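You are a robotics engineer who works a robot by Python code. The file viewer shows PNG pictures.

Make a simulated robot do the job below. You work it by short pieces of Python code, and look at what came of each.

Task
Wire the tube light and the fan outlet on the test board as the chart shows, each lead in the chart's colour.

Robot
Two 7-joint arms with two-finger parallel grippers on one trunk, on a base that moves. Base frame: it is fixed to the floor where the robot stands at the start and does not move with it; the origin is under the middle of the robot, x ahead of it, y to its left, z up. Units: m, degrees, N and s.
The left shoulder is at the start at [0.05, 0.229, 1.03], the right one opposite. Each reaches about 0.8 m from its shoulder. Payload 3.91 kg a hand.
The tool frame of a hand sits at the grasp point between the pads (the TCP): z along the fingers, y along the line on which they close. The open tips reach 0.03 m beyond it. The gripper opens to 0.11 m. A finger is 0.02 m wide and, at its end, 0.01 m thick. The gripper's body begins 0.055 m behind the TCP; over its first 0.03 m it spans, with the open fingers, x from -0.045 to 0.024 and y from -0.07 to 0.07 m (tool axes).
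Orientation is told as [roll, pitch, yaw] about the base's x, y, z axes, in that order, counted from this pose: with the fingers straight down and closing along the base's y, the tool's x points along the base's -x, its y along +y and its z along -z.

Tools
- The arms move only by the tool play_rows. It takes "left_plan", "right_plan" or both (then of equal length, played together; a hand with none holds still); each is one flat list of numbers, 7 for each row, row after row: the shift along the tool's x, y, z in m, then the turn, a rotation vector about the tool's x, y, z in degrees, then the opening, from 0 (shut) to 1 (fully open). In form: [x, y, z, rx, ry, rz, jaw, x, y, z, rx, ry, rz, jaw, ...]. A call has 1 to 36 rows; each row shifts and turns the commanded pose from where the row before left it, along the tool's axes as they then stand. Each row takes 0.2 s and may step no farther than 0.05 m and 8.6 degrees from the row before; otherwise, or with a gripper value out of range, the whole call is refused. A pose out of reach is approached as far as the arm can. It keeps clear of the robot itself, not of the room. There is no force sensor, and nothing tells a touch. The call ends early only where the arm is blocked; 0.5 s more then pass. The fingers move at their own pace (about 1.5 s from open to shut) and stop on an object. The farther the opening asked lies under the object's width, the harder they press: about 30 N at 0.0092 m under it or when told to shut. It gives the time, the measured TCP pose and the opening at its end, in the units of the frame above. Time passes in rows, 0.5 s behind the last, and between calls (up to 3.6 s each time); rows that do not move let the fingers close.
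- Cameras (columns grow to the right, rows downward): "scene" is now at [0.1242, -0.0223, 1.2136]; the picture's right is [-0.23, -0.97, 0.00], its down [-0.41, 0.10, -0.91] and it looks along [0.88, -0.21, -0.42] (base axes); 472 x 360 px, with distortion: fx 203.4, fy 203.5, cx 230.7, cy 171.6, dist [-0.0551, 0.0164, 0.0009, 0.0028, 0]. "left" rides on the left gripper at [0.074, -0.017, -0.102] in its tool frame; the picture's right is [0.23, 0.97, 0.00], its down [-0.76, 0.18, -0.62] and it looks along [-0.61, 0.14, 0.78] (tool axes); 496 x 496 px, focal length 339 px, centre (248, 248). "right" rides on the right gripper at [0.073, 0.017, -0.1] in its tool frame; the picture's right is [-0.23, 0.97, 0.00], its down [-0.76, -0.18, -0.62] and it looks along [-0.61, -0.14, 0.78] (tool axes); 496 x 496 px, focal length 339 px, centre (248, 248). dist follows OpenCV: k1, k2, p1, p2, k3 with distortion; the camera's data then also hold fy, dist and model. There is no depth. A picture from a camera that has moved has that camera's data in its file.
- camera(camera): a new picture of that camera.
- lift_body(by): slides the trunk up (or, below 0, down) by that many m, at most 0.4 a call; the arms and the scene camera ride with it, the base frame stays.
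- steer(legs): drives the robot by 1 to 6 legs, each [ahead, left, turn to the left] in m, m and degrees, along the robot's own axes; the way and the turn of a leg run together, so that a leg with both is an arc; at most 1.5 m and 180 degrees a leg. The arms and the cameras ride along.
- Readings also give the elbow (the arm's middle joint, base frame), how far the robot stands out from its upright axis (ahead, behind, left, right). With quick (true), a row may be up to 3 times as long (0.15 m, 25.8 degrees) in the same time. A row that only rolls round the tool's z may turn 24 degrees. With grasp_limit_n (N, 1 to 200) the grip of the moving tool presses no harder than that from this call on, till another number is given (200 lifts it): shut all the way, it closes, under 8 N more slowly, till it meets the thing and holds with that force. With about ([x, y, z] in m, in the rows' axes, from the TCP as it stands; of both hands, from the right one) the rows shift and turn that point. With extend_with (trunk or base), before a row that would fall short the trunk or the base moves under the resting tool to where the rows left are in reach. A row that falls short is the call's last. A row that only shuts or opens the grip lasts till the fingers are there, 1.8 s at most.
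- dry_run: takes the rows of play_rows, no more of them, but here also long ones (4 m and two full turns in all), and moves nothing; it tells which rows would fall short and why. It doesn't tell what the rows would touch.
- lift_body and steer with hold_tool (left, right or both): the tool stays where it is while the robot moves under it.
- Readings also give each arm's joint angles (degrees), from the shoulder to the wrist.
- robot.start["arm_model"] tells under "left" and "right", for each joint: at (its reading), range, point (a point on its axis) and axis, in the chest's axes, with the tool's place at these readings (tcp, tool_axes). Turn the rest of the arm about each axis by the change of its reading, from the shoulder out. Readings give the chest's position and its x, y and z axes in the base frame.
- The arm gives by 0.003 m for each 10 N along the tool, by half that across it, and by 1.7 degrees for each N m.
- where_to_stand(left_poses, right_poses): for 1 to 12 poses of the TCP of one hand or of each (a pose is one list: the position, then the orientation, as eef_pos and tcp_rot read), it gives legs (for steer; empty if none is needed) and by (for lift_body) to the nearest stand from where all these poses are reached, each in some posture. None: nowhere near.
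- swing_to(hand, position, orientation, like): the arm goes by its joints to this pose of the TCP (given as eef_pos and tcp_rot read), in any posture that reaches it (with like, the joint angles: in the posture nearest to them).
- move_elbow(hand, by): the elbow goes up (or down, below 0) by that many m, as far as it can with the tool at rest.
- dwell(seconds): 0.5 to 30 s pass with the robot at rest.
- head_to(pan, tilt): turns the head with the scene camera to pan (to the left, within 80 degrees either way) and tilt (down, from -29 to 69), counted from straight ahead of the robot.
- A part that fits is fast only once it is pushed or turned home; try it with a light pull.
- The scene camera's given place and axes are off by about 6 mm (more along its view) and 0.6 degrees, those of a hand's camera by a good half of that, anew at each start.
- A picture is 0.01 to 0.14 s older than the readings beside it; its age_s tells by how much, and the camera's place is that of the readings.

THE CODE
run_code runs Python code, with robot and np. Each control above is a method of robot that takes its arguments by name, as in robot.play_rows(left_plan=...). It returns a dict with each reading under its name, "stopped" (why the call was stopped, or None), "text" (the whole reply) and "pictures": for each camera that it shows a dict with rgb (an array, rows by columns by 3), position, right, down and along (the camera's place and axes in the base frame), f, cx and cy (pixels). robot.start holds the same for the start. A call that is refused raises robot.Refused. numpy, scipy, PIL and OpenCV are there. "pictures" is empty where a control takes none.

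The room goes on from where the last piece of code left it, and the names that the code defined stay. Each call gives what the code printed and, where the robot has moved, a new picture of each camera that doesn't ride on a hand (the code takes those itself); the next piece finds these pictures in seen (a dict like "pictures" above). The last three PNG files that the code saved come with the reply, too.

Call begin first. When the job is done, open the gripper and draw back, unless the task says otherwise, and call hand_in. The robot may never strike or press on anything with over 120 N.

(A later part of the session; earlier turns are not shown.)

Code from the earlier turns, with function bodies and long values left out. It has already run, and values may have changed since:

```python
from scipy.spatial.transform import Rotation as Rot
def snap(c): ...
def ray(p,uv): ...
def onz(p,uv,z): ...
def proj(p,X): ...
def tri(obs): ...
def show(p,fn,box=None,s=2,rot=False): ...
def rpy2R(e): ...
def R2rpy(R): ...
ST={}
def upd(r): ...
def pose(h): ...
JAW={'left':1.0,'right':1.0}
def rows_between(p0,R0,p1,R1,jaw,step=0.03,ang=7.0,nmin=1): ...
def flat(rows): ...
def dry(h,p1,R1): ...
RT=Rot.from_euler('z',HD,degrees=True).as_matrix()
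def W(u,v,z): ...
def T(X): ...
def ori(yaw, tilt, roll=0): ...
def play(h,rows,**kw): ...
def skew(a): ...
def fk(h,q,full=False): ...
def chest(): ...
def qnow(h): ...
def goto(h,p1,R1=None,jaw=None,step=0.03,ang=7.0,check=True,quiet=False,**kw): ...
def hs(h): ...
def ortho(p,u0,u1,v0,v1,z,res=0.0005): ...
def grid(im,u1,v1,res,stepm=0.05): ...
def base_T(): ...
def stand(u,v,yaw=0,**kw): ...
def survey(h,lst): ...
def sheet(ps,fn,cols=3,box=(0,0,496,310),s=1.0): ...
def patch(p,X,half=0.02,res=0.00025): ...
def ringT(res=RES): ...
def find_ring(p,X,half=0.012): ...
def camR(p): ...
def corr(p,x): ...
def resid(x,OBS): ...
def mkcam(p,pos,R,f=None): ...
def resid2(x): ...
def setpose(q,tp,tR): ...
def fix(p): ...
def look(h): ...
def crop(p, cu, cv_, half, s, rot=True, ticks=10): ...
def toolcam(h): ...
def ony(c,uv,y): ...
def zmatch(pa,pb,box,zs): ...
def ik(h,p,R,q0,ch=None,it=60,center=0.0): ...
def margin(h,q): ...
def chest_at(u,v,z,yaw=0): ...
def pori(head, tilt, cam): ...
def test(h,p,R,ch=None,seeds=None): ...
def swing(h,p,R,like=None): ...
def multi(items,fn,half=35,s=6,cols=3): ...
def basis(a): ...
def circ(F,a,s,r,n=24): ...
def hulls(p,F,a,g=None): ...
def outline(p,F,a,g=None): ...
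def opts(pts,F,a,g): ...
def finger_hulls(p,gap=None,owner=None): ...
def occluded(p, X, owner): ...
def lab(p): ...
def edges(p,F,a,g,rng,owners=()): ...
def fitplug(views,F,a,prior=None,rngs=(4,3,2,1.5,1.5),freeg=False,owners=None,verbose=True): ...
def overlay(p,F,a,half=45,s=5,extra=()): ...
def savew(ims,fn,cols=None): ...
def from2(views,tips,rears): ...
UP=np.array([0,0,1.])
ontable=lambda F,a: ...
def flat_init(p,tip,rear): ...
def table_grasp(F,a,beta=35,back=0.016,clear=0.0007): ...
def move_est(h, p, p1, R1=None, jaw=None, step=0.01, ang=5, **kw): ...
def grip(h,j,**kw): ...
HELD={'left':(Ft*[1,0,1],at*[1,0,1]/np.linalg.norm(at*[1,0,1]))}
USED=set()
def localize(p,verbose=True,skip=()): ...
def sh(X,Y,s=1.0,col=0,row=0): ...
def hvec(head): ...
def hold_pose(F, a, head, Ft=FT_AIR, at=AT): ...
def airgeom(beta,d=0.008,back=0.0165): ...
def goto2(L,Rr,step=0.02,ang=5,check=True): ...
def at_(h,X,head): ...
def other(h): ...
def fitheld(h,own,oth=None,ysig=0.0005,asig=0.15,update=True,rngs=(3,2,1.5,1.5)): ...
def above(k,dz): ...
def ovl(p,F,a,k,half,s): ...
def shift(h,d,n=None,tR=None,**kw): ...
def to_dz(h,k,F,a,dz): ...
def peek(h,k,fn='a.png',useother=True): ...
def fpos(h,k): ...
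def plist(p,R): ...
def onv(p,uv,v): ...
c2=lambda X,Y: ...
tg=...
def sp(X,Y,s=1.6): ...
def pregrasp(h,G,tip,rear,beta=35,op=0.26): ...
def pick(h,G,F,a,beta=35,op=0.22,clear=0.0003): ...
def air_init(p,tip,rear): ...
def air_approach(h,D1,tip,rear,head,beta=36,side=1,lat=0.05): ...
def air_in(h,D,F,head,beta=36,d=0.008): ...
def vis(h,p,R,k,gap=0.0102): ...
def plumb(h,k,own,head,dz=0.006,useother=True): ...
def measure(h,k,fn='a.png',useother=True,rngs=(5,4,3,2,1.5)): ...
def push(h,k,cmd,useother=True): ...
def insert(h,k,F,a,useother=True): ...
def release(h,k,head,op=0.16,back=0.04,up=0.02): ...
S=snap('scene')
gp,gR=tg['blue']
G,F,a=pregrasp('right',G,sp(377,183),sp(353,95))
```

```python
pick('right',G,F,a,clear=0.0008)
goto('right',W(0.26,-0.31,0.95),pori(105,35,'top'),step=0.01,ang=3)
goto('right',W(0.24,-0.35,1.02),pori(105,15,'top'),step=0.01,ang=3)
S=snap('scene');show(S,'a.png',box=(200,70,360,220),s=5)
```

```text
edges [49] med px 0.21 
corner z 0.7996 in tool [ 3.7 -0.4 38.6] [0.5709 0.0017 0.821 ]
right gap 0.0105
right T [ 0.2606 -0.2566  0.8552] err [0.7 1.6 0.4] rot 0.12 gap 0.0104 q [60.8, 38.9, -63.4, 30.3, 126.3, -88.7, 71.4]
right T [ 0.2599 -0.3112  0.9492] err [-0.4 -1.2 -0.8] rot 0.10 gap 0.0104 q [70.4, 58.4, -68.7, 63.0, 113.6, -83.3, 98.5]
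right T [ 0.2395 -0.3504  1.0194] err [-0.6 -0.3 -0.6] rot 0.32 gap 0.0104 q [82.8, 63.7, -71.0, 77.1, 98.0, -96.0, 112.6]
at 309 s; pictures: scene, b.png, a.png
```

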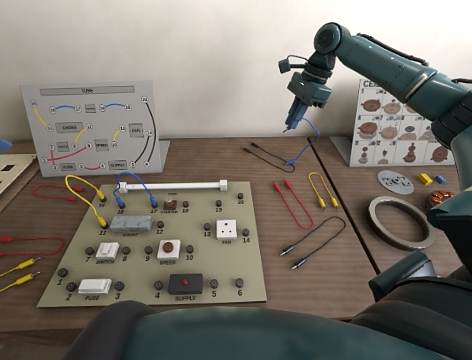

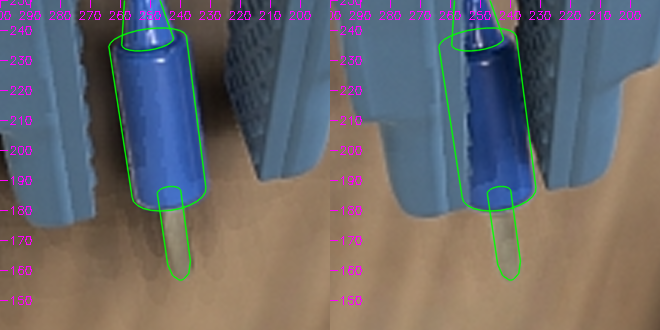

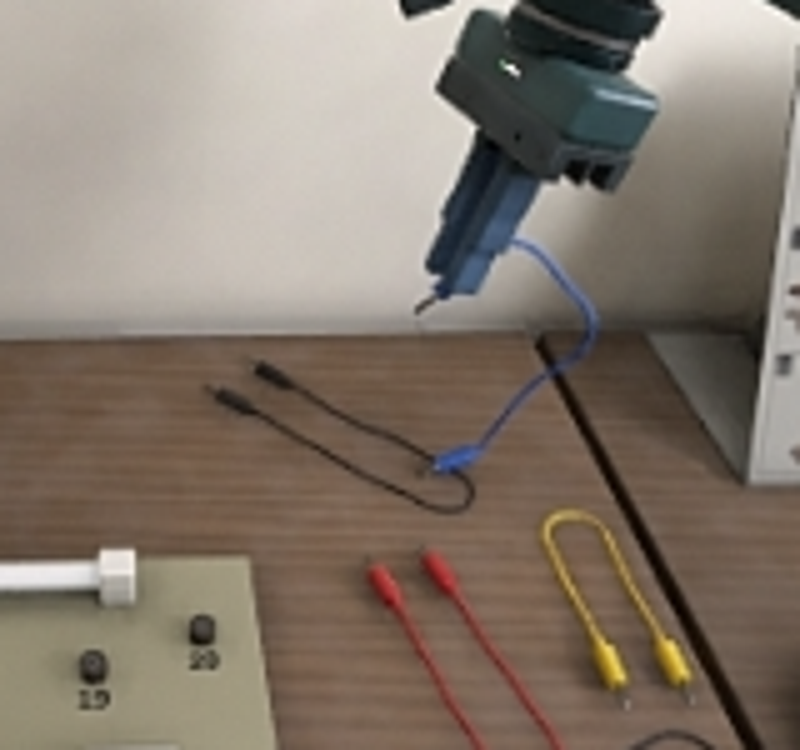

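```python
goto('right',W(0.2,-0.35,1.17),ori(-70,0),step=0.015,ang=4,quiet=True)
goto('right',W(0.08,-0.28,1.21),ori(20,25),step=0.015,ang=4,quiet=True)
upd(robot.lift_body(by=0.04))
stand(-0.50,-0.08,0)
upd(robot.head_to(pan=0,tilt=40))
goto('right',*at_('right',W(-0.07,-0.07,1.20),45),step=0.015,ang=4)
goto('left',W(-0.12,0.06,1.06),pori(-55,35,'low'),jaw=0.7)
upd(robot.dwell(seconds=3))
D1=localize(look('left'));show(D1,'b.png',box=(0,0,496,330),s=1.6,rot=True)
```

```text
stand (array([-0.4985, -0.0816]), 0.5) None chest [-0.4992 -0.0831  1.1985]
right T [-0.0856 -0.0839  1.2352] err [-2.2  0.1  1.4] rot 0.27 gap 0.0104 q [115.2, 30.8, -80.5, 111.8, 95.9, -75.4, 42.1]
left T [-0.1189  0.0612  1.0611] err [1.3 0.9 1.1] rot 0.38 gap 0.0769 q [88.8, 65.7, -84.9, 135.1, 82.9, -59.3, 16.4]
localize [5, 10, 12] d [ 0.3 -0.5  0.3 -0.4 -0.8 -0.3] px 0.02
at 332 s; pictures: scene, b.png
```

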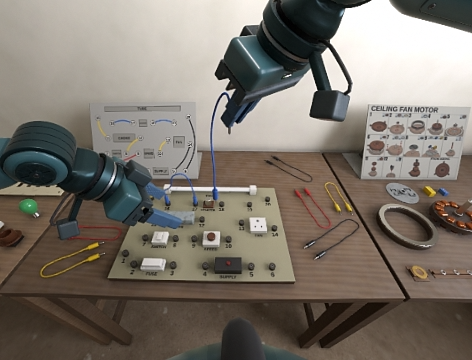

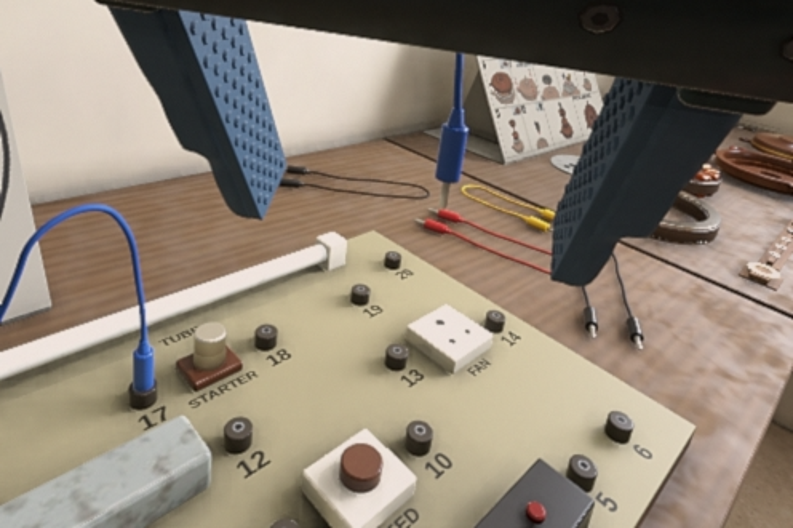

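```python
vs,F,a=air_approach('left',D1,sp(444,209),sp(455,125),-55,lat=0.035)
import shutil;shutil.copy('a.png','b.png')
D,hd=air_in('left',vs[-1],F,-55,beta=37)
```

```text
edges [51] med px 0.17 
first [-0.0504 -0.0434  1.0084] [-0.0265  0.0384 -0.9989]
edges [51, 49] med px 0.17 
edges [51, 48, 50] med px 0.24 
edges [50, 48, 50, 50] med px 0.28 
plug [-0.0529 -0.0402  1.0099] [-0.01    0.0072 -0.9999]
edges [47] med px 0.18 
moved mm [ 0.6 -0.2 -0.5] in tool [ 6.5  0.4 37.5] d 8.9 low corner behind face 4.0
at 342 s; pictures: scene, b.png, a.png
```

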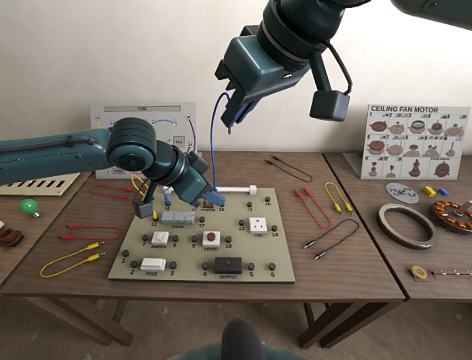

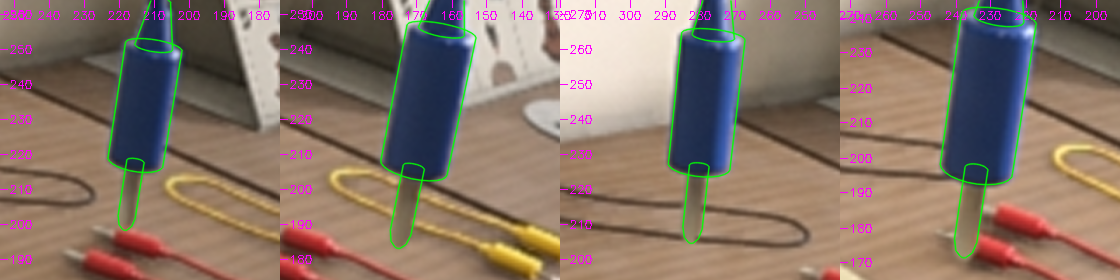

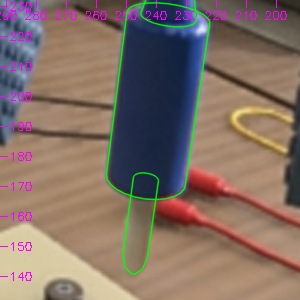

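```python
grip('left',0.0);HELD['left']=hd
for u,v,hdg in [(0.07,-0.16,55),(0.07,-0.16,65),(0.09,-0.16,70),(0.06,-0.16,85),(0.1,-0.16,75)]:
    print((u,v,hdg),vis('right',*at_('right',W(u,v,0.90),hdg),18))
test('right',*at_('right',W(0.07,-0.16,0.90),60),seeds=[ST['right_joint angles']])
test('left',*at_('left',above(18,0),-8),seeds=[ST['left_joint angles']])
```

```text
left gap 0.0109
(0.07, -0.16, 55) (np.float64(1.0), array([306., 166.]))
(0.07, -0.16, 65) (np.float64(1.0), array([282., 174.]))
(0.09, -0.16, 70) (np.float64(1.0), array([291., 169.]))
(0.06, -0.16, 85) (np.float64(0.58), array([224., 187.]))
(0.1, -0.16, 75) (np.float64(1.0), array([290., 169.]))
    [ 68.  38. -78.  88.  81. -54. -14.] margin 56 elbow [-0.21 -0.48  1.11]
    [ 62.  19. -82.  84.  32. -67.  63.] margin 42 elbow [-0.19  0.23  1.06]
at 342 s; pictures: scene
```

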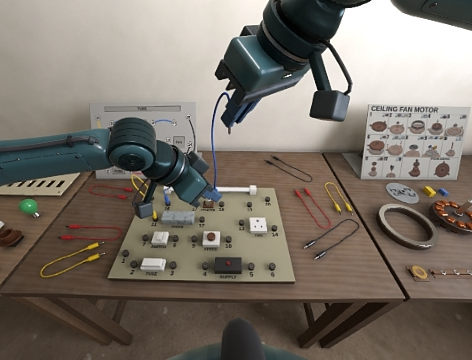

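```python
goto2(at_('left',W(-0.02,-0.03,1.02),-35),at_('right',W(-0.03,-0.17,1.13),55))
goto2(at_('left',W(0.08,-0.045,0.95),-8),at_('right',W(0.08,-0.17,0.97),65))
goto2(at_('left',above(18,0.012),-8),at_('right',W(0.085,-0.165,0.90),68),step=0.012)
own,oth,F,a=measure('left',18)
own,oth,F,a=plumb('left',18,own,-8)
sheet([own,oth],'b.png',cols=2,s=1.1)
```

```text
left [-0.0344 -0.02    1.0546] err [-0.4  0.4  0.6] 0.0109 [89.8, 40.6, -87.9, 119.9, 63.9, -66.0, 49.4]
right [-0.0395 -0.1877  1.1602] err [ 0.9 -2.4 -3.6] 0.0104 [103.5, 50.5, -83.3, 113.5, 98.8, -67.9, 11.3]
left [ 0.0626 -0.0421  0.9851] err [-0.4  0.7  1.1] 0.0109 [83.0, 22.8, -92.3, 94.5, 49.3, -70.8, 70.6]
right [ 0.0727 -0.1843  1.0056] err [1.5 2.7 1.8] 0.0104 [83.9, 38.8, -87.7, 85.2, 97.6, -55.2, -21.8]
left [ 0.0799 -0.041   0.8897] err [ 2.5 -2.  -2.7] 0.0108 [73.9, 19.4, -96.4, 84.1, 40.1, -61.1, 72.1]
right [ 0.0776 -0.1842  0.9339] err [-0.7 -1.5  0.1] 0.0104 [76.4, 36.0, -88.7, 78.3, 98.7, -50.5, -32.6]
localize [18, 19] d [ 0.1 -0.4  0.5 -0.3 -0.   0. ] px 0.01
localize [9, 12, 13, 18, 19, 20] d [ 0.8 -0.4  0.6  0.6  0.6 -0.1] px 0.05
edges [33, 11] med px 0.25 
left held [ 7.7 -0.  35.3] beta 36.9 side 0.5 tip [17.3  0.1 48.1] was [16.   0.  50.4]
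tip - socket (mm, T) [ 0.75 -0.75 11.17] axis tilt [-0.1  0.4]
localize [12, 18, 19] d [ 1.  -1.1 -0.2 -0.2  0.2 -0.5] px 0.07
localize [9, 12, 13, 18, 19, 20] d [ 0.9 -0.4  0.6  0.6  0.6 -0.2] px 0.05
edges [33, 13] med px 0.25 
left held [ 7.7  0.  35.3] beta 36.8 side 0.5 tip [17.2  0.1 48.2] was [17.3  0.1 48.1]
tip - socket (mm, T) [-0.97  2.53  6.42] axis tilt [-0.1  0.5]
at 351 s; pictures: scene, a.png, b.png
```

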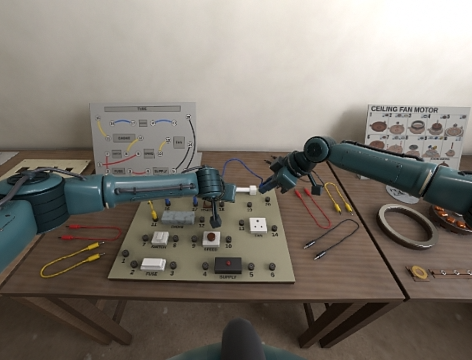

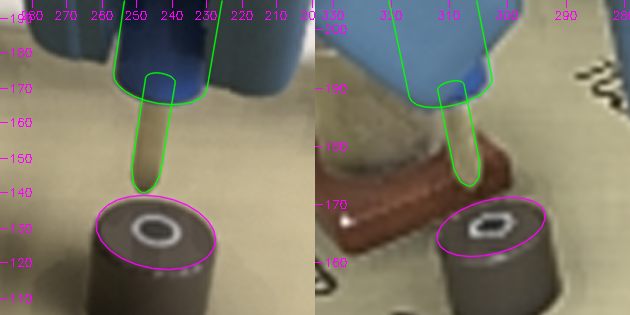

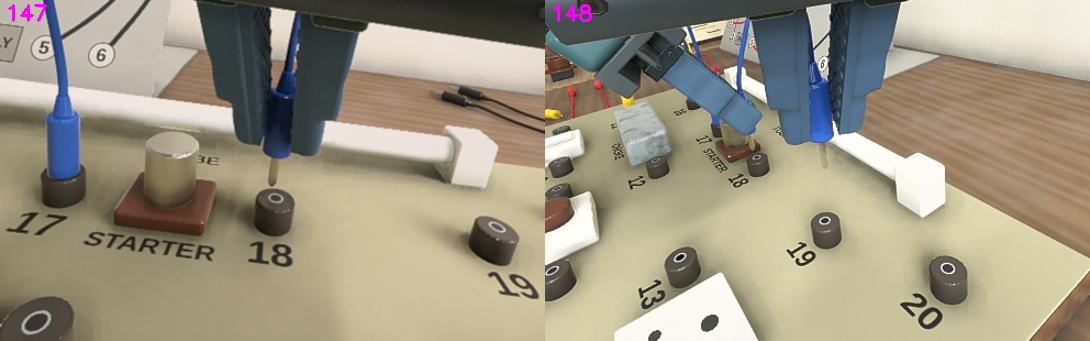

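```python
ok=insert('left',18,F,a);print(ok)
if ok:
    shutil.copy('b.png','c.png')
    release('left',18,-8)
    goto('left',W(0.01,-0.04,0.93),pori(-15,33,'low'),step=0.015,quiet=True)
    goto('left',W(0.02,-0.06,0.95),pori(-35,30,'low'),jaw=0.8,step=0.015)
    goto('right',*at_('right',above(19,0.012),68),step=0.012)
    own,oth,F,a=measure('right',19)
    sheet([own,oth],'b.png',cols=2,s=1.0)
```

```text
tip-socket [ 0.1 -0.1  3.7] tilt [1.  0.5]
entered: F [-0.2 -0.2 12.8]
cmd>reached ['8.5>11.0', '4.5>6.9', '0.5>5.5', '-2.5>4.4', '-4.5>0.5', '-6.0>0.2']
light pull: F [-0.2 -0.3  0.2]
localize [12, 19] d [ 0.  -0.2  0.2  1.3  0.2 -1.2] px 0.03
localize [9, 12, 13, 19, 20] d [ 0.4 -0.3  0.3  0.6  0.5 -0.1] px 0.05
F - socket (mm,T) [-0.15 -0.23  0.28]
True
left gap 0.0177
left T [ 0.0198 -0.0612  0.9484] err [-0.5 -1.1 -1.6] rot 0.50 gap 0.0871 q [81.8, 26.5, -95.5, 97.8, 60.9, -58.4, 44.0]
right T [ 0.0879 -0.1563  0.8926] err [-0.8 -1.4  0.5] rot 0.17 gap 0.0104 q [72.4, 29.3, -89.0, 70.8, 97.0, -47.2, -33.9]
localize [12, 13, 19, 20] d [ 0.8  0.1 -0.7  0.9  0.5  0.1] px 0.08
localize [13, 14, 19, 20] d [ 0.3 -0.7  0.5 -0.2  0.   0.1] px 0.03
edges [33, 31] med px 0.24 
right held [ 3.8  0.6 38.2] beta 34.6 side -0.0 tip [12.9  0.6 51.4] was [12.8  0.  51.7]
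tip - socket (mm, T) [-0.94 -1.01 12.12] axis tilt [-0.1  0.2]
at 365 s; pictures: scene, c.png, a.png, b.png
```

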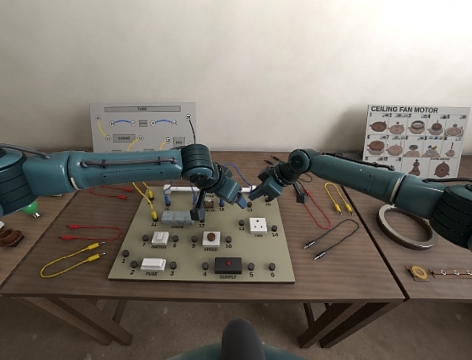

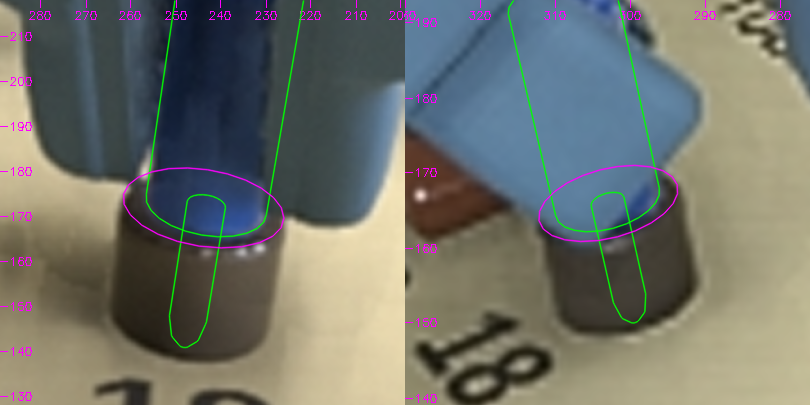

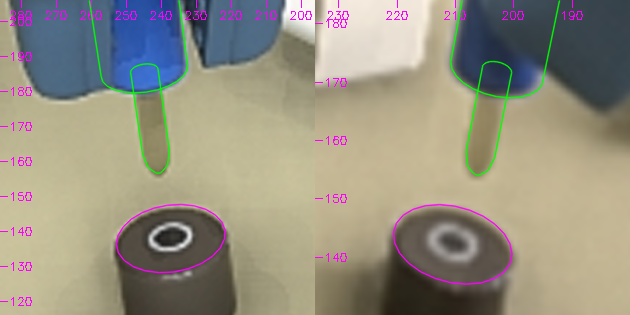

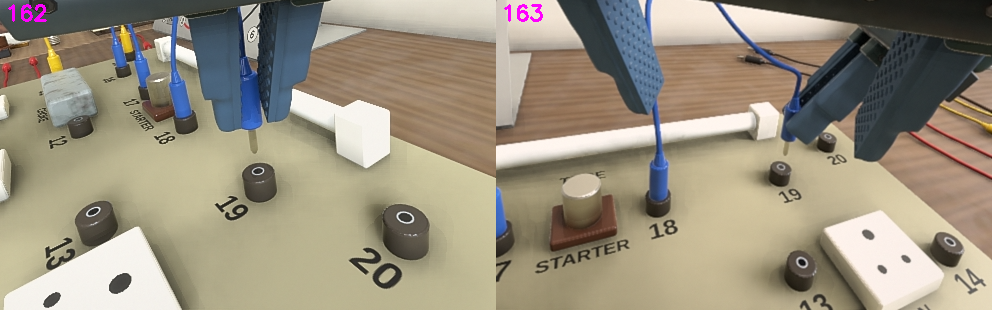

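```python
ok=insert('right',19,F,a);print(ok)
if ok:
    release('right',19,68)
    goto('left',W(-0.08,0.0,1.06),pori(-35,25,'low'),step=0.02,quiet=True)
    goto('right',W(0.0,-0.25,1.0),pori(68,30,'low'),jaw=0.7,step=0.02,quiet=True)
    goto('right',W(-0.08,-0.25,1.1),pori(68,25,'low'),quiet=True)
    S=snap('scene');show(S,'a.png',box=(100,140,320,300),s=3.5)
    gp,gR=table_grasp(W(-0.094,0.298,0.806),hvec(-60))
    for st in [(-0.55,0.15,1.19,0),(-0.55,0.25,1.19,0),(-0.6,0.2,1.19,0)]:
        print(st);test('left',gp,gR,chest_at(*st))
```

```text
tip-socket [-0.   1.   2.8] tilt [0.4 0.8]
tip-socket [ 0.  -0.1  3.9] tilt [0.3 0.8]
entered: F [-0.1  0.  11.6]
cmd>reached ['8.5>9.1', '4.5>7.0', '0.5>5.2', '-2.5>1.5', '-4.5>0.2', '-6.0>0.3']
light pull: F [-0.1 -0.   0.3]
localize [13, 20] d [ 0.3  0.9  0.1  0.2  0.  -0.2] px 0.01
localize [13, 14] d [ 0.6 -0.7  0.4 -0.2 -0.4  0.1] px 0.04
F - socket (mm,T) [-0.07 -0.05  0.28]
True
right gap 0.0171
(-0.55, 0.15, 1.19, 0)
    [ 47.  62. -86. 103. -68.  13. -58.] margin 41 elbow [-0.38  0.64  1.08]
    [  81.   57. -130.  103. -128.   -9.   15.] margin 17 elbow [-0.32  0.63  1.15]
    [  64.   61. -107.  103.  -32.    7.  -88.] margin 40 elbow [-0.35  0.64  1.11]
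    [ 43.  62. -80. 103. 108. -15. 125.] margin 41 elbow [-0.39  0.64  1.07]
(-0.55, 0.25, 1.19, 0)
    [  70.   46. -116.  105.  -11.   -9. -101.] margin 31 elbow [-0.29  0.69  1.11]
    [  30.   46.  -63.  105. -120.   27.  -16.] margin 39 elbow [-0.38  0.69  1.  ]
    [ -0.   6.  -8. 105.  49. -69. 126.] margin 29 elbow [-0.48  0.51  0.88]
(-0.6, 0.2, 1.19, 0)
    [ 54.  51. -89.  95. -79.  14. -43.] margin 49 elbow [-0.38  0.66  1.07]
    [  80.   45. -127.   95. -122.   -8.   16.] margin 20 elbow [-0.32  0.64  1.14]
    [  71.   49. -113.   95.  -20.    4.  -91.] margin 34 elbow [-0.35  0.65  1.11]
    [  68.   49. -108.   95.  -47.    6.  -67.] margin 39 elbow [-0.35  0.65  1.1 ]
    [ 60.  51. -97.  95. 110. -11. 132.] margin 40 elbow [-0.37  0.66  1.08]
at 383 s; pictures: scene, b.png, a.png
```

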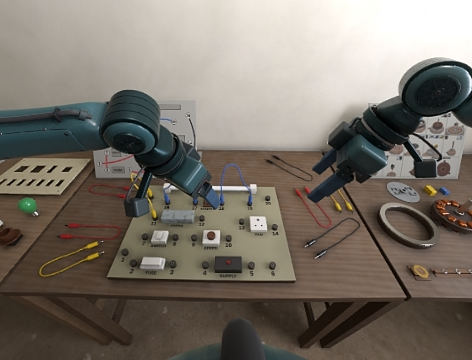

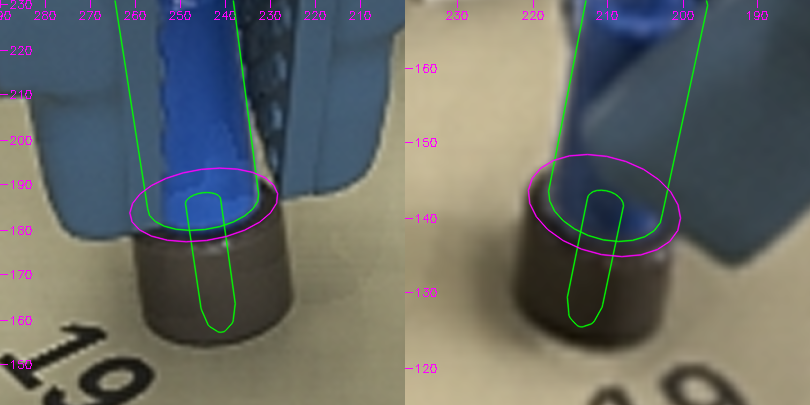

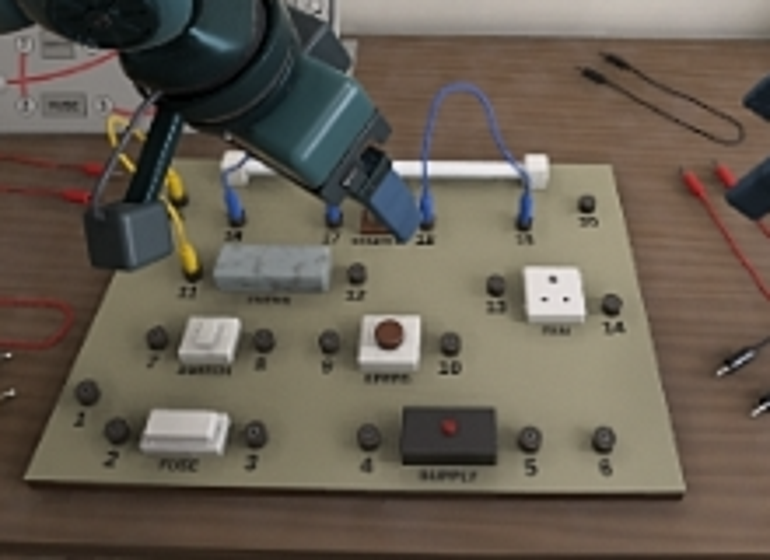

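```python
def trace(h,way,q0,ch=None):
    q=np.radians(q0);p0,R0=way[0];q,e=ik(h,p0,R0,q,ch,center=0.3);worst=99;m6=99
    for p1,R1 in way[1:]:
        rv=Rot.from_matrix(R0.T@R1).as_rotvec()
        for t in np.linspace(0,1,13)[1:]:
            q,e=ik(h,p0+t*(p1-p0),R0@Rot.from_rotvec(rv*t).as_matrix(),q,ch,it=14,center=0.25)
            worst=min(worst,margin(h,q) if e<1e-3 else -1);m6=min(m6,abs(np.degrees(q[5])))
        c,Rc=ch or chest();print('   ',np.round(np.degrees(q)),'margin %.0f |q6|min %.0f'%(worst,m6),'elbow',np.round(T(c+Rc@fk(h,q,True)[2][3]),2));p0,R0=p1,R1;worst=99;m6=99
for st in [(-0.5,-0.08,1.19,0),(-0.55,0.0,1.19,0),(-0.55,0.0,1.19,15)]:
    print(st);trace('left',[(W(-0.08,0.25,1.08),ori(0,10)),(W(-0.1,0.3,1.02),ori(100,0)),(gp+0.08*UP,gR),(gp,gR)],[85,50,-85,110,70,-80,60],chest_at(*st))
st=(-0.55,0.5,1.19,0);trace('right',[(W(-0.08,0.3,1.08),ori(90,10)),(gp+0.08*UP,gR),(gp,gR)],[85,50,-85,110,90,-80,-40],chest_at(*st))
```

```text
(-0.5, -0.08, 1.19, 0)
    [ 98.  77. -96. 110.  93. -92. 133.] margin 22 |q6|min 92 elbow [-0.36  0.45  1.2 ]
    [ 64.  91. -98.  94. 159. -46.  75.] margin 5 |q6|min 46 elbow [-0.44  0.46  1.18]
    [ -8.  73. -22.  84. 143. -50.  77.] margin 0 |q6|min 45 elbow [-0.44  0.44  1.09]
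(-0.55, 0.0, 1.19, 0)
    [ 101.   61. -100.  104.   95.  -88.  143.] margin 26 |q6|min 88 elbow [-0.33  0.49  1.22]
    [ 48.  82. -76.  99. 145. -36.  93.] margin 19 |q6|min 36 elbow [-0.45  0.53  1.15]
    [  3.  60. -22.  88. 117. -48.  99.] margin 20 |q6|min 36 elbow [-0.47  0.49  1.03]
(-0.55, 0.0, 1.19, 15)
    [ 100.   36. -101.   88.   98.  -85.  136.] margin 29 |q6|min 84 elbow [-0.35  0.46  1.23]
    [ 52.  56. -67.  87. 123. -49. 108.] margin 33 |q6|min 49 elbow [-0.48  0.51  1.08]
    [ 32.  44. -44.  76. 108. -57. 102.] margin 43 |q6|min 49 elbow [-0.48  0.47  1.  ]
    [  95.   11. -130.  105.   63. -103.  -21.] margin 12 |q6|min 87 elbow [-0.19  0.23  1.2 ]
    [  79.   11. -126.   94.   50. -104.  -23.] margin 11 |q6|min 99 elbow [-0.2   0.23  1.12]
at 383 s; pictures: none, as the robot has not moved
```

```python
goto('left',W(-0.10,0.12,1.1),ori(-10,15),quiet=True)
stand(-0.55,0.0,15)
upd(robot.head_to(pan=10,tilt=42))
goto('left',W(-0.1,0.3,1.03),ori(70,0),quiet=True)
goto('left',W(-0.11,0.32,0.98),ori(115,-25),quiet=True)
goto('left',gp+0.08*UP,gR,jaw=0.6)
G=look('left');show(G,'a.png',box=(0,0,496,330),s=1.6,rot=True)
```

```text
stand (array([-0.5523, -0.0012]), 15.5) None chest [-0.5516 -0.0007  1.1946]
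left T [-0.1126  0.3313  0.9075] err [-0.4  3.3  1.4] rot 0.28 gap 0.0659 q [55.5, 55.7, -73.8, 85.1, 127.2, -46.5, 104.3]
at 394 s; pictures: scene, a.png
```

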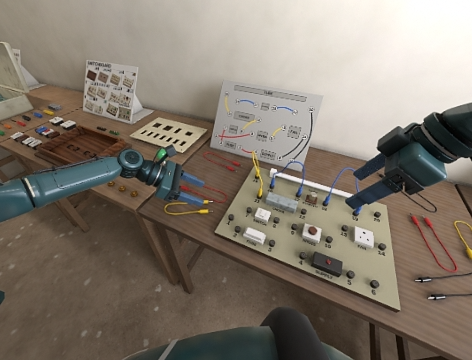

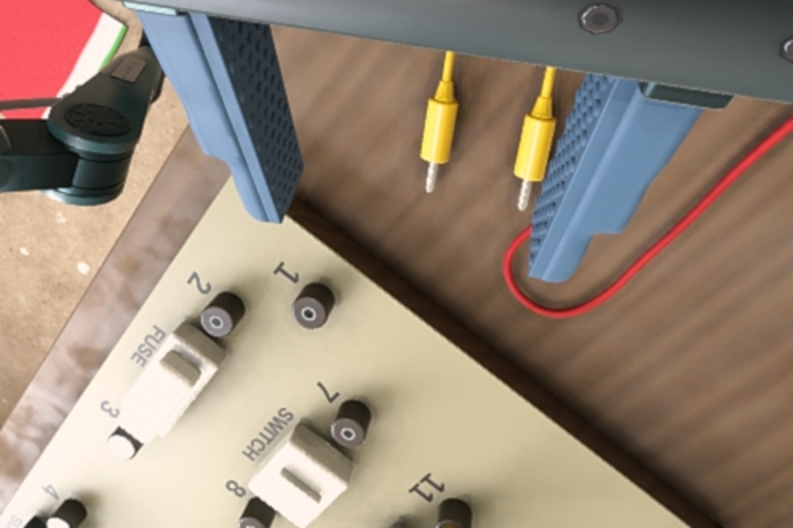

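```python
G,F,a=pregrasp('left',localize(G),sp(430,193),sp(443,100));shutil.copy('b.png','a.png')
pick('left',G,F,a)
```

```text
localize [1, 2, 7] d [-0.5 -1.1  0.3 -0.2  0.7  0.4] px 0.08
edges [49] med px 0.20 
plug [-0.096   0.2994  0.806 ] head -60.1
left T [-0.1121  0.3264  0.855 ] err [ 0.4 -3.3 -1.1] rot 0.42 gap 0.0289 q [50.3, 51.4, -73.0, 78.9, 127.6, -45.4, 98.1]
edges [51] med px 0.20 
plug [-0.0965  0.3002  0.8059] head -59.9
edges [49] med px 0.28 
corner z 0.8012 in tool [ 2.9 -0.6 40. ] [ 0.5725 -0.0015  0.8199]
left gap 0.0105
left T [-0.1146  0.3278  0.8568] err [-1.1  0.3  0.2] rot 0.00 gap 0.0105 q [50.3, 51.8, -73.0, 78.9, 128.3, -45.7, 97.3]
at 399 s; pictures: scene, a.png, b.png
```

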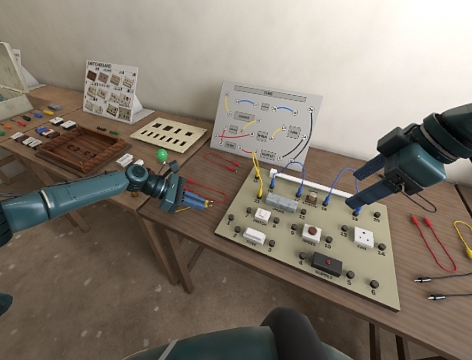

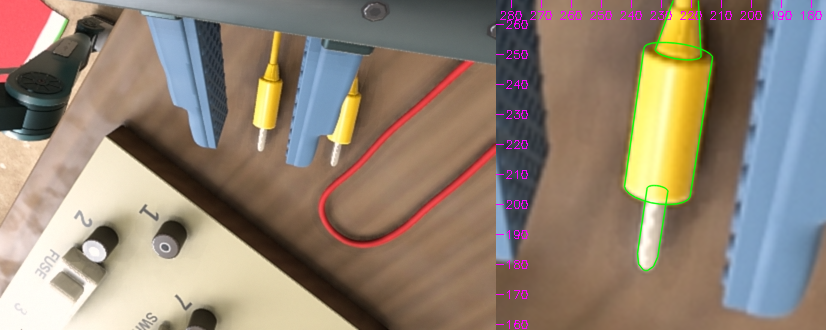

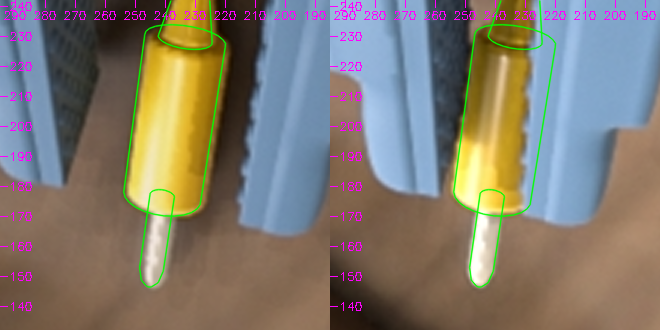

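```python
goto('left',W(-0.09,0.33,1.0),ori(115,-30),step=0.015,ang=4,quiet=True)
goto('left',W(-0.08,0.32,1.17),ori(70,0),step=0.015,ang=4,quiet=True)
goto('left',W(-0.10,0.25,1.24),ori(-30,25),step=0.015,ang=4,quiet=True)
stand(-0.50,0.04,0)
upd(robot.head_to(pan=0,tilt=40))
goto('left',*at_('left',W(-0.08,0.06,1.20),-45),step=0.015,ang=4)
goto('right',W(-0.13,-0.07,1.06),pori(55,35,'low'),jaw=0.7)
upd(robot.dwell(seconds=3))
D1=localize(look('right'));show(D1,'b.png',box=(0,0,496,330),s=1.6,rot=True)
```

```text
stand (array([-0.5015,  0.0373]), 0.09999999999999964) None chest [-0.5003  0.0411  1.196 ]
left T [-0.0974  0.0752  1.2347] err [-2.6  1.3  0.2] rot 0.38 gap 0.0105 q [108.5, 35.0, -71.4, 115.7, 94.9, -82.0, 40.6]
right T [-0.1315 -0.0689  1.0623] err [-1.2  1.4  2.3] rot 0.27 gap 0.0764 q [93.5, 60.2, -88.9, 137.6, 79.3, -59.6, 26.3]
localize [3, 8, 9, 12, 13] d [-0.3  0.  -0.2  0.1  0.7 -0.2] px 0.03
at 422 s; pictures: scene, b.png
```

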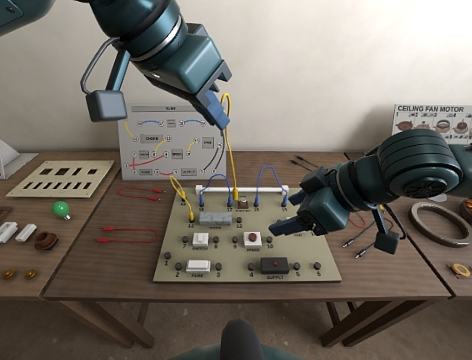

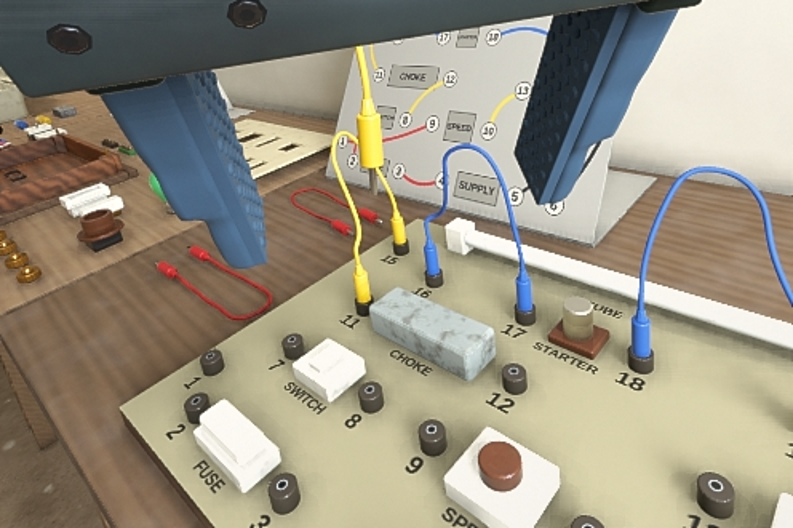

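```python
vs,F,a=air_approach('right',D1,sp(375,196),sp(369,114),55,lat=0.035)
shutil.copy('a.png','b.png')
def air_in(h,D,F,head,beta=36,d=0.0075,back=0.018):
    gp,gR=hold_pose(F,-UP,head,*airgeom(beta,d,back));JAW[h]=0.35
    move_est(h,D,gp,gR,step=0.006,ang=1.5);upd(robot.dwell(seconds=1.2))
    D=localize(look(h),verbose=False)
    F2,a2=fitplug([D],F+0.002*hvec(head),-UP,prior=lambda F_,a:np.concatenate([[(F_[2]-F[2])/0.0004],(a+UP)/0.01]),owners=[[D]],rngs=(6,4,3,2,1.5))
    Ft,at=D['tR'].T@(F2-D['tp']),D['tR'].T@a2;nt=np.array([at[2],0,-at[0]])
    print('moved mm',np.round((F2-F)@RT*1e3,1),'in tool',np.round(Ft*1e3,1),'d %.1f'%((Ft-[-0.01,0,0.03])@nt*1e3),'low corner behind face %.1f'%((Ft-[0.01,0,0.03])@at*1e3))
    savew([overlay(D,F2,a2,50,3)],'a.png');at=at*[1,0,1]
    return D,(Ft*[1,0,1],at/np.linalg.norm(at))
D,hd=air_in('right',vs[-1],F,55,beta=37)
```

```text
edges [51] med px 0.12 
first [-0.0495  0.0397  1.0068] [-0.1215 -0.0272 -0.9922]
edges [50, 51] med px 0.14 
edges [50, 49, 50] med px 0.18 
edges [50, 50, 51, 48] med px 0.23 
plug [-0.0529  0.0358  1.0086] [-0.1213 -0.0325 -0.9921]
edges [44] med px 0.25 
moved mm [ 1.7  1.3 -0.8] in tool [ 3.4 -1.1 42.3] d 3.4 low corner behind face 5.9
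at 431 s; pictures: scene, b.png, a.png
```

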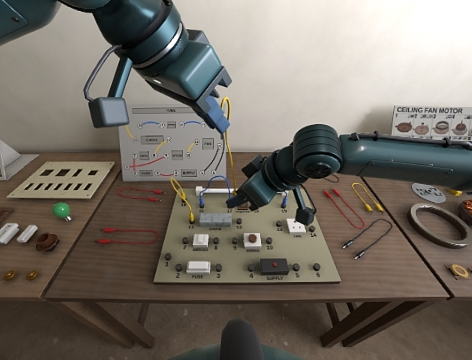

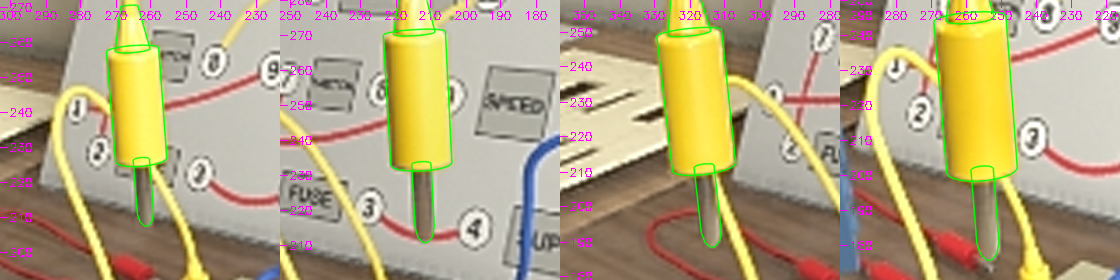

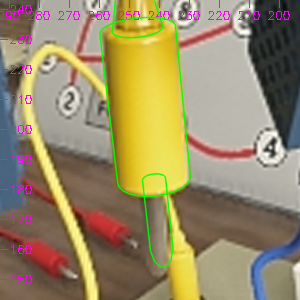

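```python
def air_in(h,D,F,a0,head,beta=36,d=0.0075,back=0.018):
    gp,gR=hold_pose(F,a0,head,*airgeom(beta,d,back));JAW[h]=0.35
    move_est(h,D,gp,gR,step=0.006,ang=1.5);upd(robot.dwell(seconds=1.2))
    D=localize(look(h),verbose=False)
    F2,a2=fitplug([D],F+0.002*hvec(head),a0,prior=lambda F_,a:np.concatenate([[(F_[2]-F[2])/0.0004],(a-a0)/0.02]),owners=[[D]],rngs=(6,4,3,2,1.5))
    Ft,at=D['tR'].T@(F2-D['tp']),D['tR'].T@a2;nt=np.array([at[2],0,-at[0]])
    print('moved mm',np.round((F2-F)@RT*1e3,1),'in tool',np.round(Ft*1e3,1),'d %.1f'%((Ft-[-0.01,0,0.03])@nt*1e3),'low corner behind face %.1f'%((Ft-[0.01,0,0.03])@at*1e3))
    savew([overlay(D,F2,a2,50,3)],'a.png');at=at*[1,0,1]
    return D,(Ft*[1,0,1],at/np.linalg.norm(at))
D,hd=air_in('right',D,F,a,55,beta=37)
```

```text
edges [43] med px 0.27 
moved mm [ 0.2  0.1 -0.6] in tool [ 6.9 -1.1 41. ] d 6.6 low corner behind face 6.8
at 434 s; pictures: scene, a.png
```

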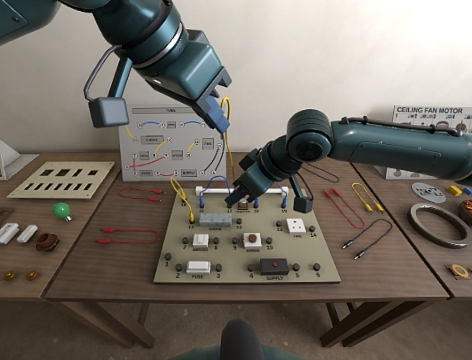

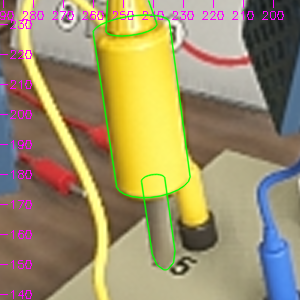

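```python
grip('right',0.0);HELD['right']=hd
print(vis('left',*at_('left',W(-0.05,0.11,0.90),-25),12))
goto2(at_('left',W(-0.07,0.13,1.14),-35),at_('right',W(-0.02,0.0,1.02),55))
goto2(at_('left',W(-0.055,0.125,0.98),-28),at_('right',W(0.015,0.01,0.95),52))
goto2(at_('left',W(-0.05,0.115,0.90),-25),at_('right',above(12,0.012),50),step=0.012)
own,oth,F,a=measure('right',12)
own,oth,F,a=plumb('right',12,own,50)
sheet([own,oth],'b.png',cols=2,s=1.0)
```

```text
right gap 0.0103
(np.float64(1.0), array([176., 159.]))
left [-0.084   0.1403  1.1741] err [ 2.3 -2.2 -0.4] 0.0105 [101.4, 47.4, -75.1, 125.9, 85.5, -79.8, 46.1]
right [-0.0309 -0.0153  1.0552] err [ 0.6  0.8 -1.4] 0.0103 [88.0, 44.0, -87.2, 115.4, 77.3, -55.7, 19.9]
left [-0.0724  0.133   1.0155] err [ 0.3 -1.8  1. ] 0.0105 [81.6, 46.0, -90.1, 129.5, 51.0, -70.2, 61.4]
right [ 0.001  -0.0069  0.9869] err [-2.1 -0.8  0.3] 0.0103 [79.8, 39.1, -90.9, 106.3, 67.8, -49.4, 20.6]
left [-0.0694  0.1247  0.9336] err [-0.5  1.1 -0.9] 0.0105 [70.8, 42.3, -94.6, 123.9, 36.5, -67.1, 66.7]
right [0.0182 0.003  0.894 ] err [ 3.4  0.5 -1. ] 0.0103 [69.2, 33.7, -93.3, 95.9, 57.1, -41.0, 22.2]
localize [8, 9, 12] d [-0.3  0.6 -0.1  0.4  0.3  0.7] px 0.05
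localize [7, 8, 9, 12] d [-0.2  0.1  0.7 -0.  -0.6 -0.9] px 0.06
edges [33, 25] med px 0.20 
right held [ 7.5  0.2 39.4] beta 35.8 side -0.4 tip [16.9  0.1 52.4] was [16.8  0.  53.6]
tip - socket (mm, T) [ 2.51  1.54 12.13] axis tilt [1.8 1.5]
localize [8, 9, 12] d [ 1.3  0.1 -0.2  0.6  0.3 -0.4] px 0.05
localize [7, 8, 9, 12, 13] d [-0.2  0.3  0.8 -0.9 -0.5 -1.7] px 0.07
edges [35, 24] med px 0.20 
right held [ 7.5  0.2 39.5] beta 37.0 side -0.2 tip [17.1  0.1 52.3] was [16.9  0.1 52.4]
tip - socket (mm, T) [0.27 0.44 6.43] axis tilt [-0.9 -0.7]
at 442 s; pictures: scene, a.png, b.png
```

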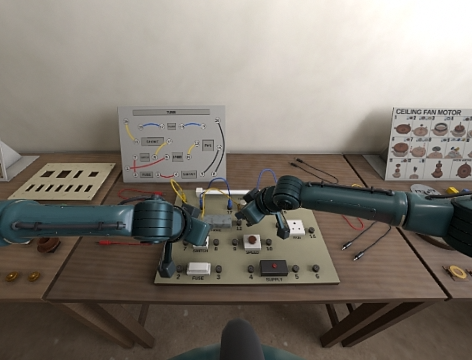

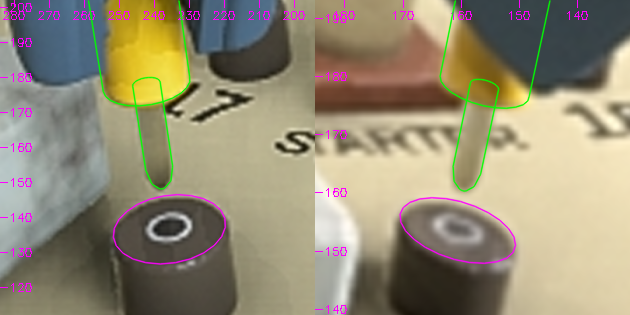

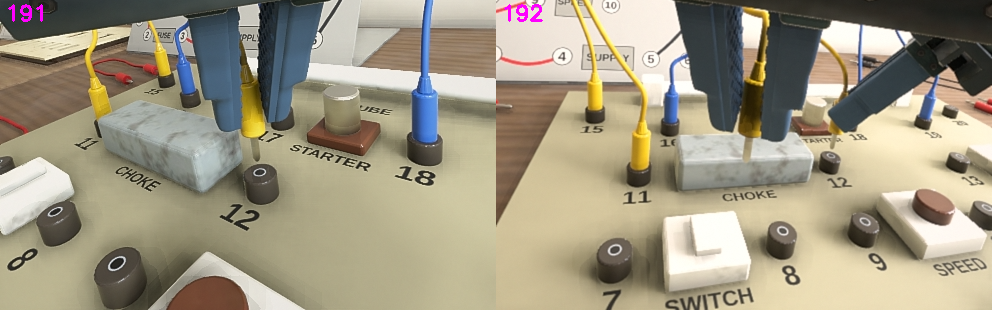

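```python
ok=insert('right',12,F,a);print(ok)
if ok:
    shutil.copy('b.png','c.png')
    release('right',12,50)
    goto('right',W(-0.04,-0.05,0.93),pori(55,33,'low'),step=0.015,quiet=True)
    goto('right',W(-0.06,-0.035,0.945),pori(72,30,'low'),jaw=0.8,step=0.015)
    goto('left',*at_('left',above(8,0.04),-28),step=0.012,quiet=True)
    goto('left',*at_('left',above(8,0.012),-28),step=0.012)
    own,oth,F,a=measure('left',8)
    sheet([own,oth],'b.png',cols=2,s=1.0)
```

```text
tip-socket [-0.7 -0.4  3.9] tilt [-0.4 -0.1]
tip-socket [-0.5 -0.6  2.6] tilt [-0.1  0.1]
tip-socket [-0.  -0.   3.4] tilt [-0.3  0. ]
entered: F [ 0.  -0.1 12.1]
cmd>reached ['8.5>10.7', '4.5>6.9', '0.5>5.2', '-2.5>1.5', '-4.5>0.1', '-6.0>-0.2']
light pull: F [ 0.  -0.4  0.1]
localize [8, 9] d [ 0.1  0.  -0.2 -0.1 -0.  -0.3] px 0.02
localize [7, 8, 9] d [ 0.9 -0.7  0.2 -0.3 -0.4  0. ] px 0.02
F - socket (mm,T) [ 0.09 -0.24  0.19]
True
right gap 0.0176
right T [-0.06   -0.0353  0.9447] err [-0.1 -0.3 -0.3] rot 0.14 gap 0.0885 q [78.5, 44.9, -93.5, 111.2, 81.0, -52.4, -5.8]
left T [-0.0625  0.0958  0.8932] err [-0.8  0.7  0.3] rot 0.37 gap 0.0105 q [67.1, 36.3, -95.7, 117.3, 32.5, -64.2, 65.4]
localize [7, 8, 9, 10] d [ 0.3 -0.8  0.3 -1.   0.1 -0.7] px 0.05
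localize [2, 3, 4, 8, 9] d [ 0.2 -0.4 -0.2  0.4  0.4  1.2] px 0.06
edges [33, 35] med px 0.24 
left held [ 2.7 -0.1 38.9] beta 35.5 side 0.5 tip [12.   0.1 51.9] was [12.  -0.  53.2]
tip - socket (mm, T) [-1.75  0.28 12.52] axis tilt [0.1 0.8]
at 459 s; pictures: scene, c.png, a.png, b.png
```

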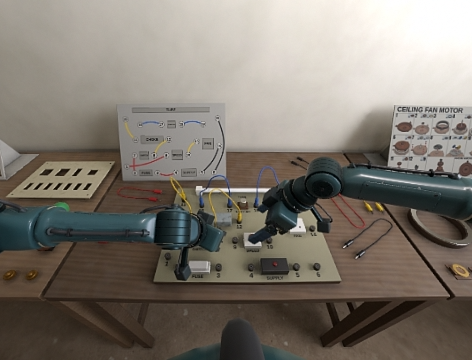

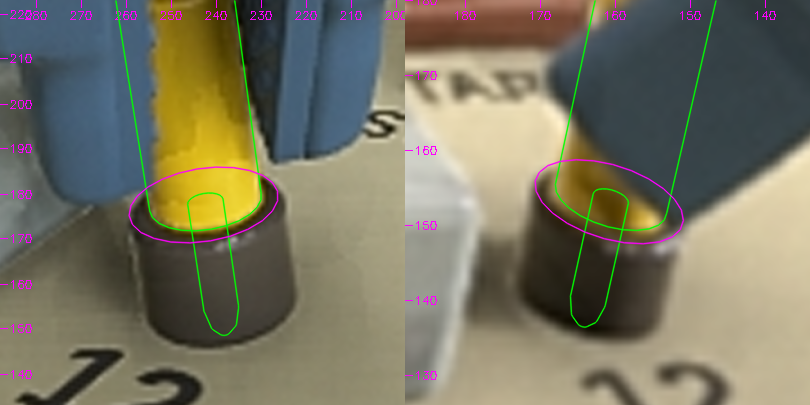

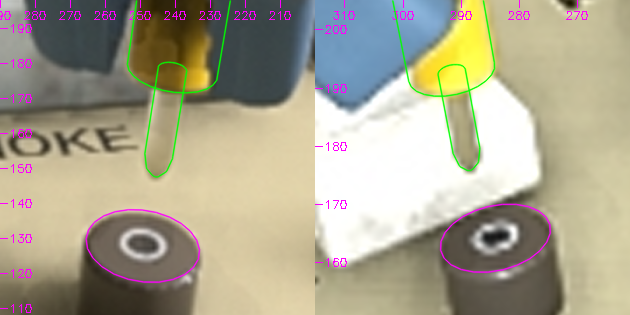

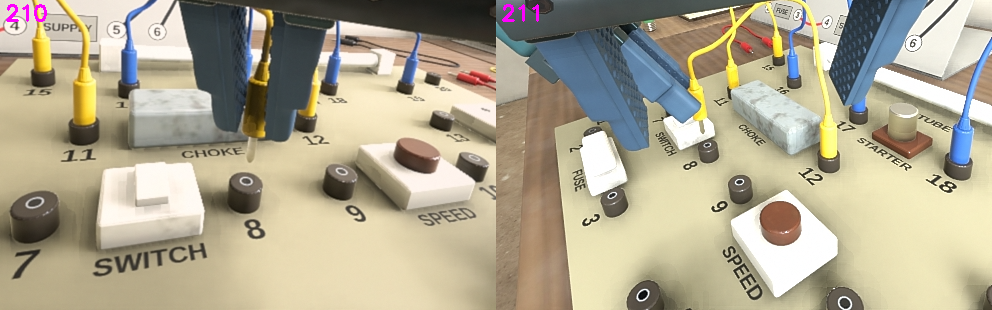

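```python
ok=insert('left',8,F,a);print(ok)
if ok:
    release('left',8,-28)
    goto('right',W(-0.08,-0.15,1.08),pori(72,25,'low'),step=0.02,quiet=True)
    goto('left',W(-0.12,0.14,1.0),pori(-28,28,'low'),jaw=0.6,step=0.02,quiet=True)
    goto('left',W(-0.1,0.25,1.1),pori(-45,20,'low'),quiet=True)
    S=snap('scene');show(S,'a.png',box=(130,140,350,300),s=3.5)
    gp,gR=table_grasp(W(0.184,-0.317,0.806),hvec(12))
    for st in [(-0.5,-0.45,1.19,20),(-0.45,-0.5,1.19,25)]:
        print(st);trace('right',[(W(-0.05,-0.4,1.08),ori(100,10)),(W(0.08,-0.35,1.0),ori(170,-20)),(gp+0.08*UP,gR),(gp,gR)],[85,50,-85,110,90,-80,-40],chest_at(*st))
    for st in [(-0.5,-0.25,1.19,-15),(-0.45,-0.2,1.19,-25)]:
        print(st);trace('left',[(W(-0.05,-0.2,1.08),ori(-100,10)),(W(0.08,-0.3,1.0),ori(-150,-20)),(gp+0.08*UP,gR),(gp,gR)],[85,50,-85,110,90,-80,-40],chest_at(*st))
```

```text
tip-socket [-0.3  0.8  3.1] tilt [0.2 0.7]
tip-socket [ 0.9 -0.3  3.3] tilt [0.3 0.7]
tip-socket [-0.8 -0.2  3.3] tilt [-0.1  0.8]
tip-socket [ 0.5 -0.3  3.4] tilt [0.3 0.6]
entered: F [-0.1 -0.3 12.8]
cmd>reached ['8.5>10.5', '4.5>6.6', '0.5>4.9', '-2.5>1.8', '-4.5>0.3', '-6.0>0.1']
light pull: F [-0.  -0.2  0. ]
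localize [3, 7, 9] d [ 1.  -0.3 -1.   0.8  0.6  0. ] px 0.04
localize [2, 3, 4, 9] d [ 0.2 -0.4 -0.6  0.   0.4  0.2] px 0.06
F - socket (mm,T) [-0.11 -0.14  0.07]
True
left gap 0.0176
(-0.5, -0.45, 1.19, 20)
    [  97.   19. -102.   78.   78.  -81.  -89.] margin 30 |q6|min 81 elbow [-0.07 -0.62  1.22]
    [ 73.  20. -97.  76.  19. -62. -90.] margin 35 |q6|min 62 elbow [-0.08 -0.63  1.1 ]
    [ 58.  16. -86.  65.   5. -56. -92.] margin 39 |q6|min 56 elbow [-0.11 -0.62  1.03]
(-0.45, -0.5, 1.19, 25)
    [  99.   19. -105.   85.   80.  -83.  -77.] margin 30 |q6|min 83 elbow [-0.   -0.63  1.23]
    [  75.   20. -101.   83.   19.  -72.  -81.] margin 33 |q6|min 72 elbow [-0.01 -0.64  1.11]
    [ 57.  16. -88.  72.   3. -67. -86.] margin 39 |q6|min 67 elbow [-0.05 -0.64  1.03]
(-0.5, -0.25, 1.19, -15)
    [  98.   16. -104.   75.   81.  -85.  -75.] margin 28 |q6|min 85 elbow [-0.08 -0.06  1.23]
    [  76.   10. -102.   67.   25.  -77.  -77.] margin 31 |q6|min 77 elbow [-0.1  -0.09  1.11]
    [ 60.   5. -88.  54.   7. -71. -81.] margin 28 |q6|min 71 elbow [-0.13 -0.1   1.04]
(-0.45, -0.2, 1.19, -25)
    [ 101.   23. -107.   90.   83.  -87.  -59.] margin 21 |q6|min 85 elbow [-0.   -0.04  1.24]
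    [  80.   16. -109.   80.   31.  -88.  -63.] margin 27 |q6|min 87 elbow [-0.01 -0.08  1.13]
    [ 62.  14. -95.  69.  13. -85. -70.] margin 26 |q6|min 85 elbow [-0.04 -0.08  1.04]
at 478 s; pictures: scene, b.png, a.png
```

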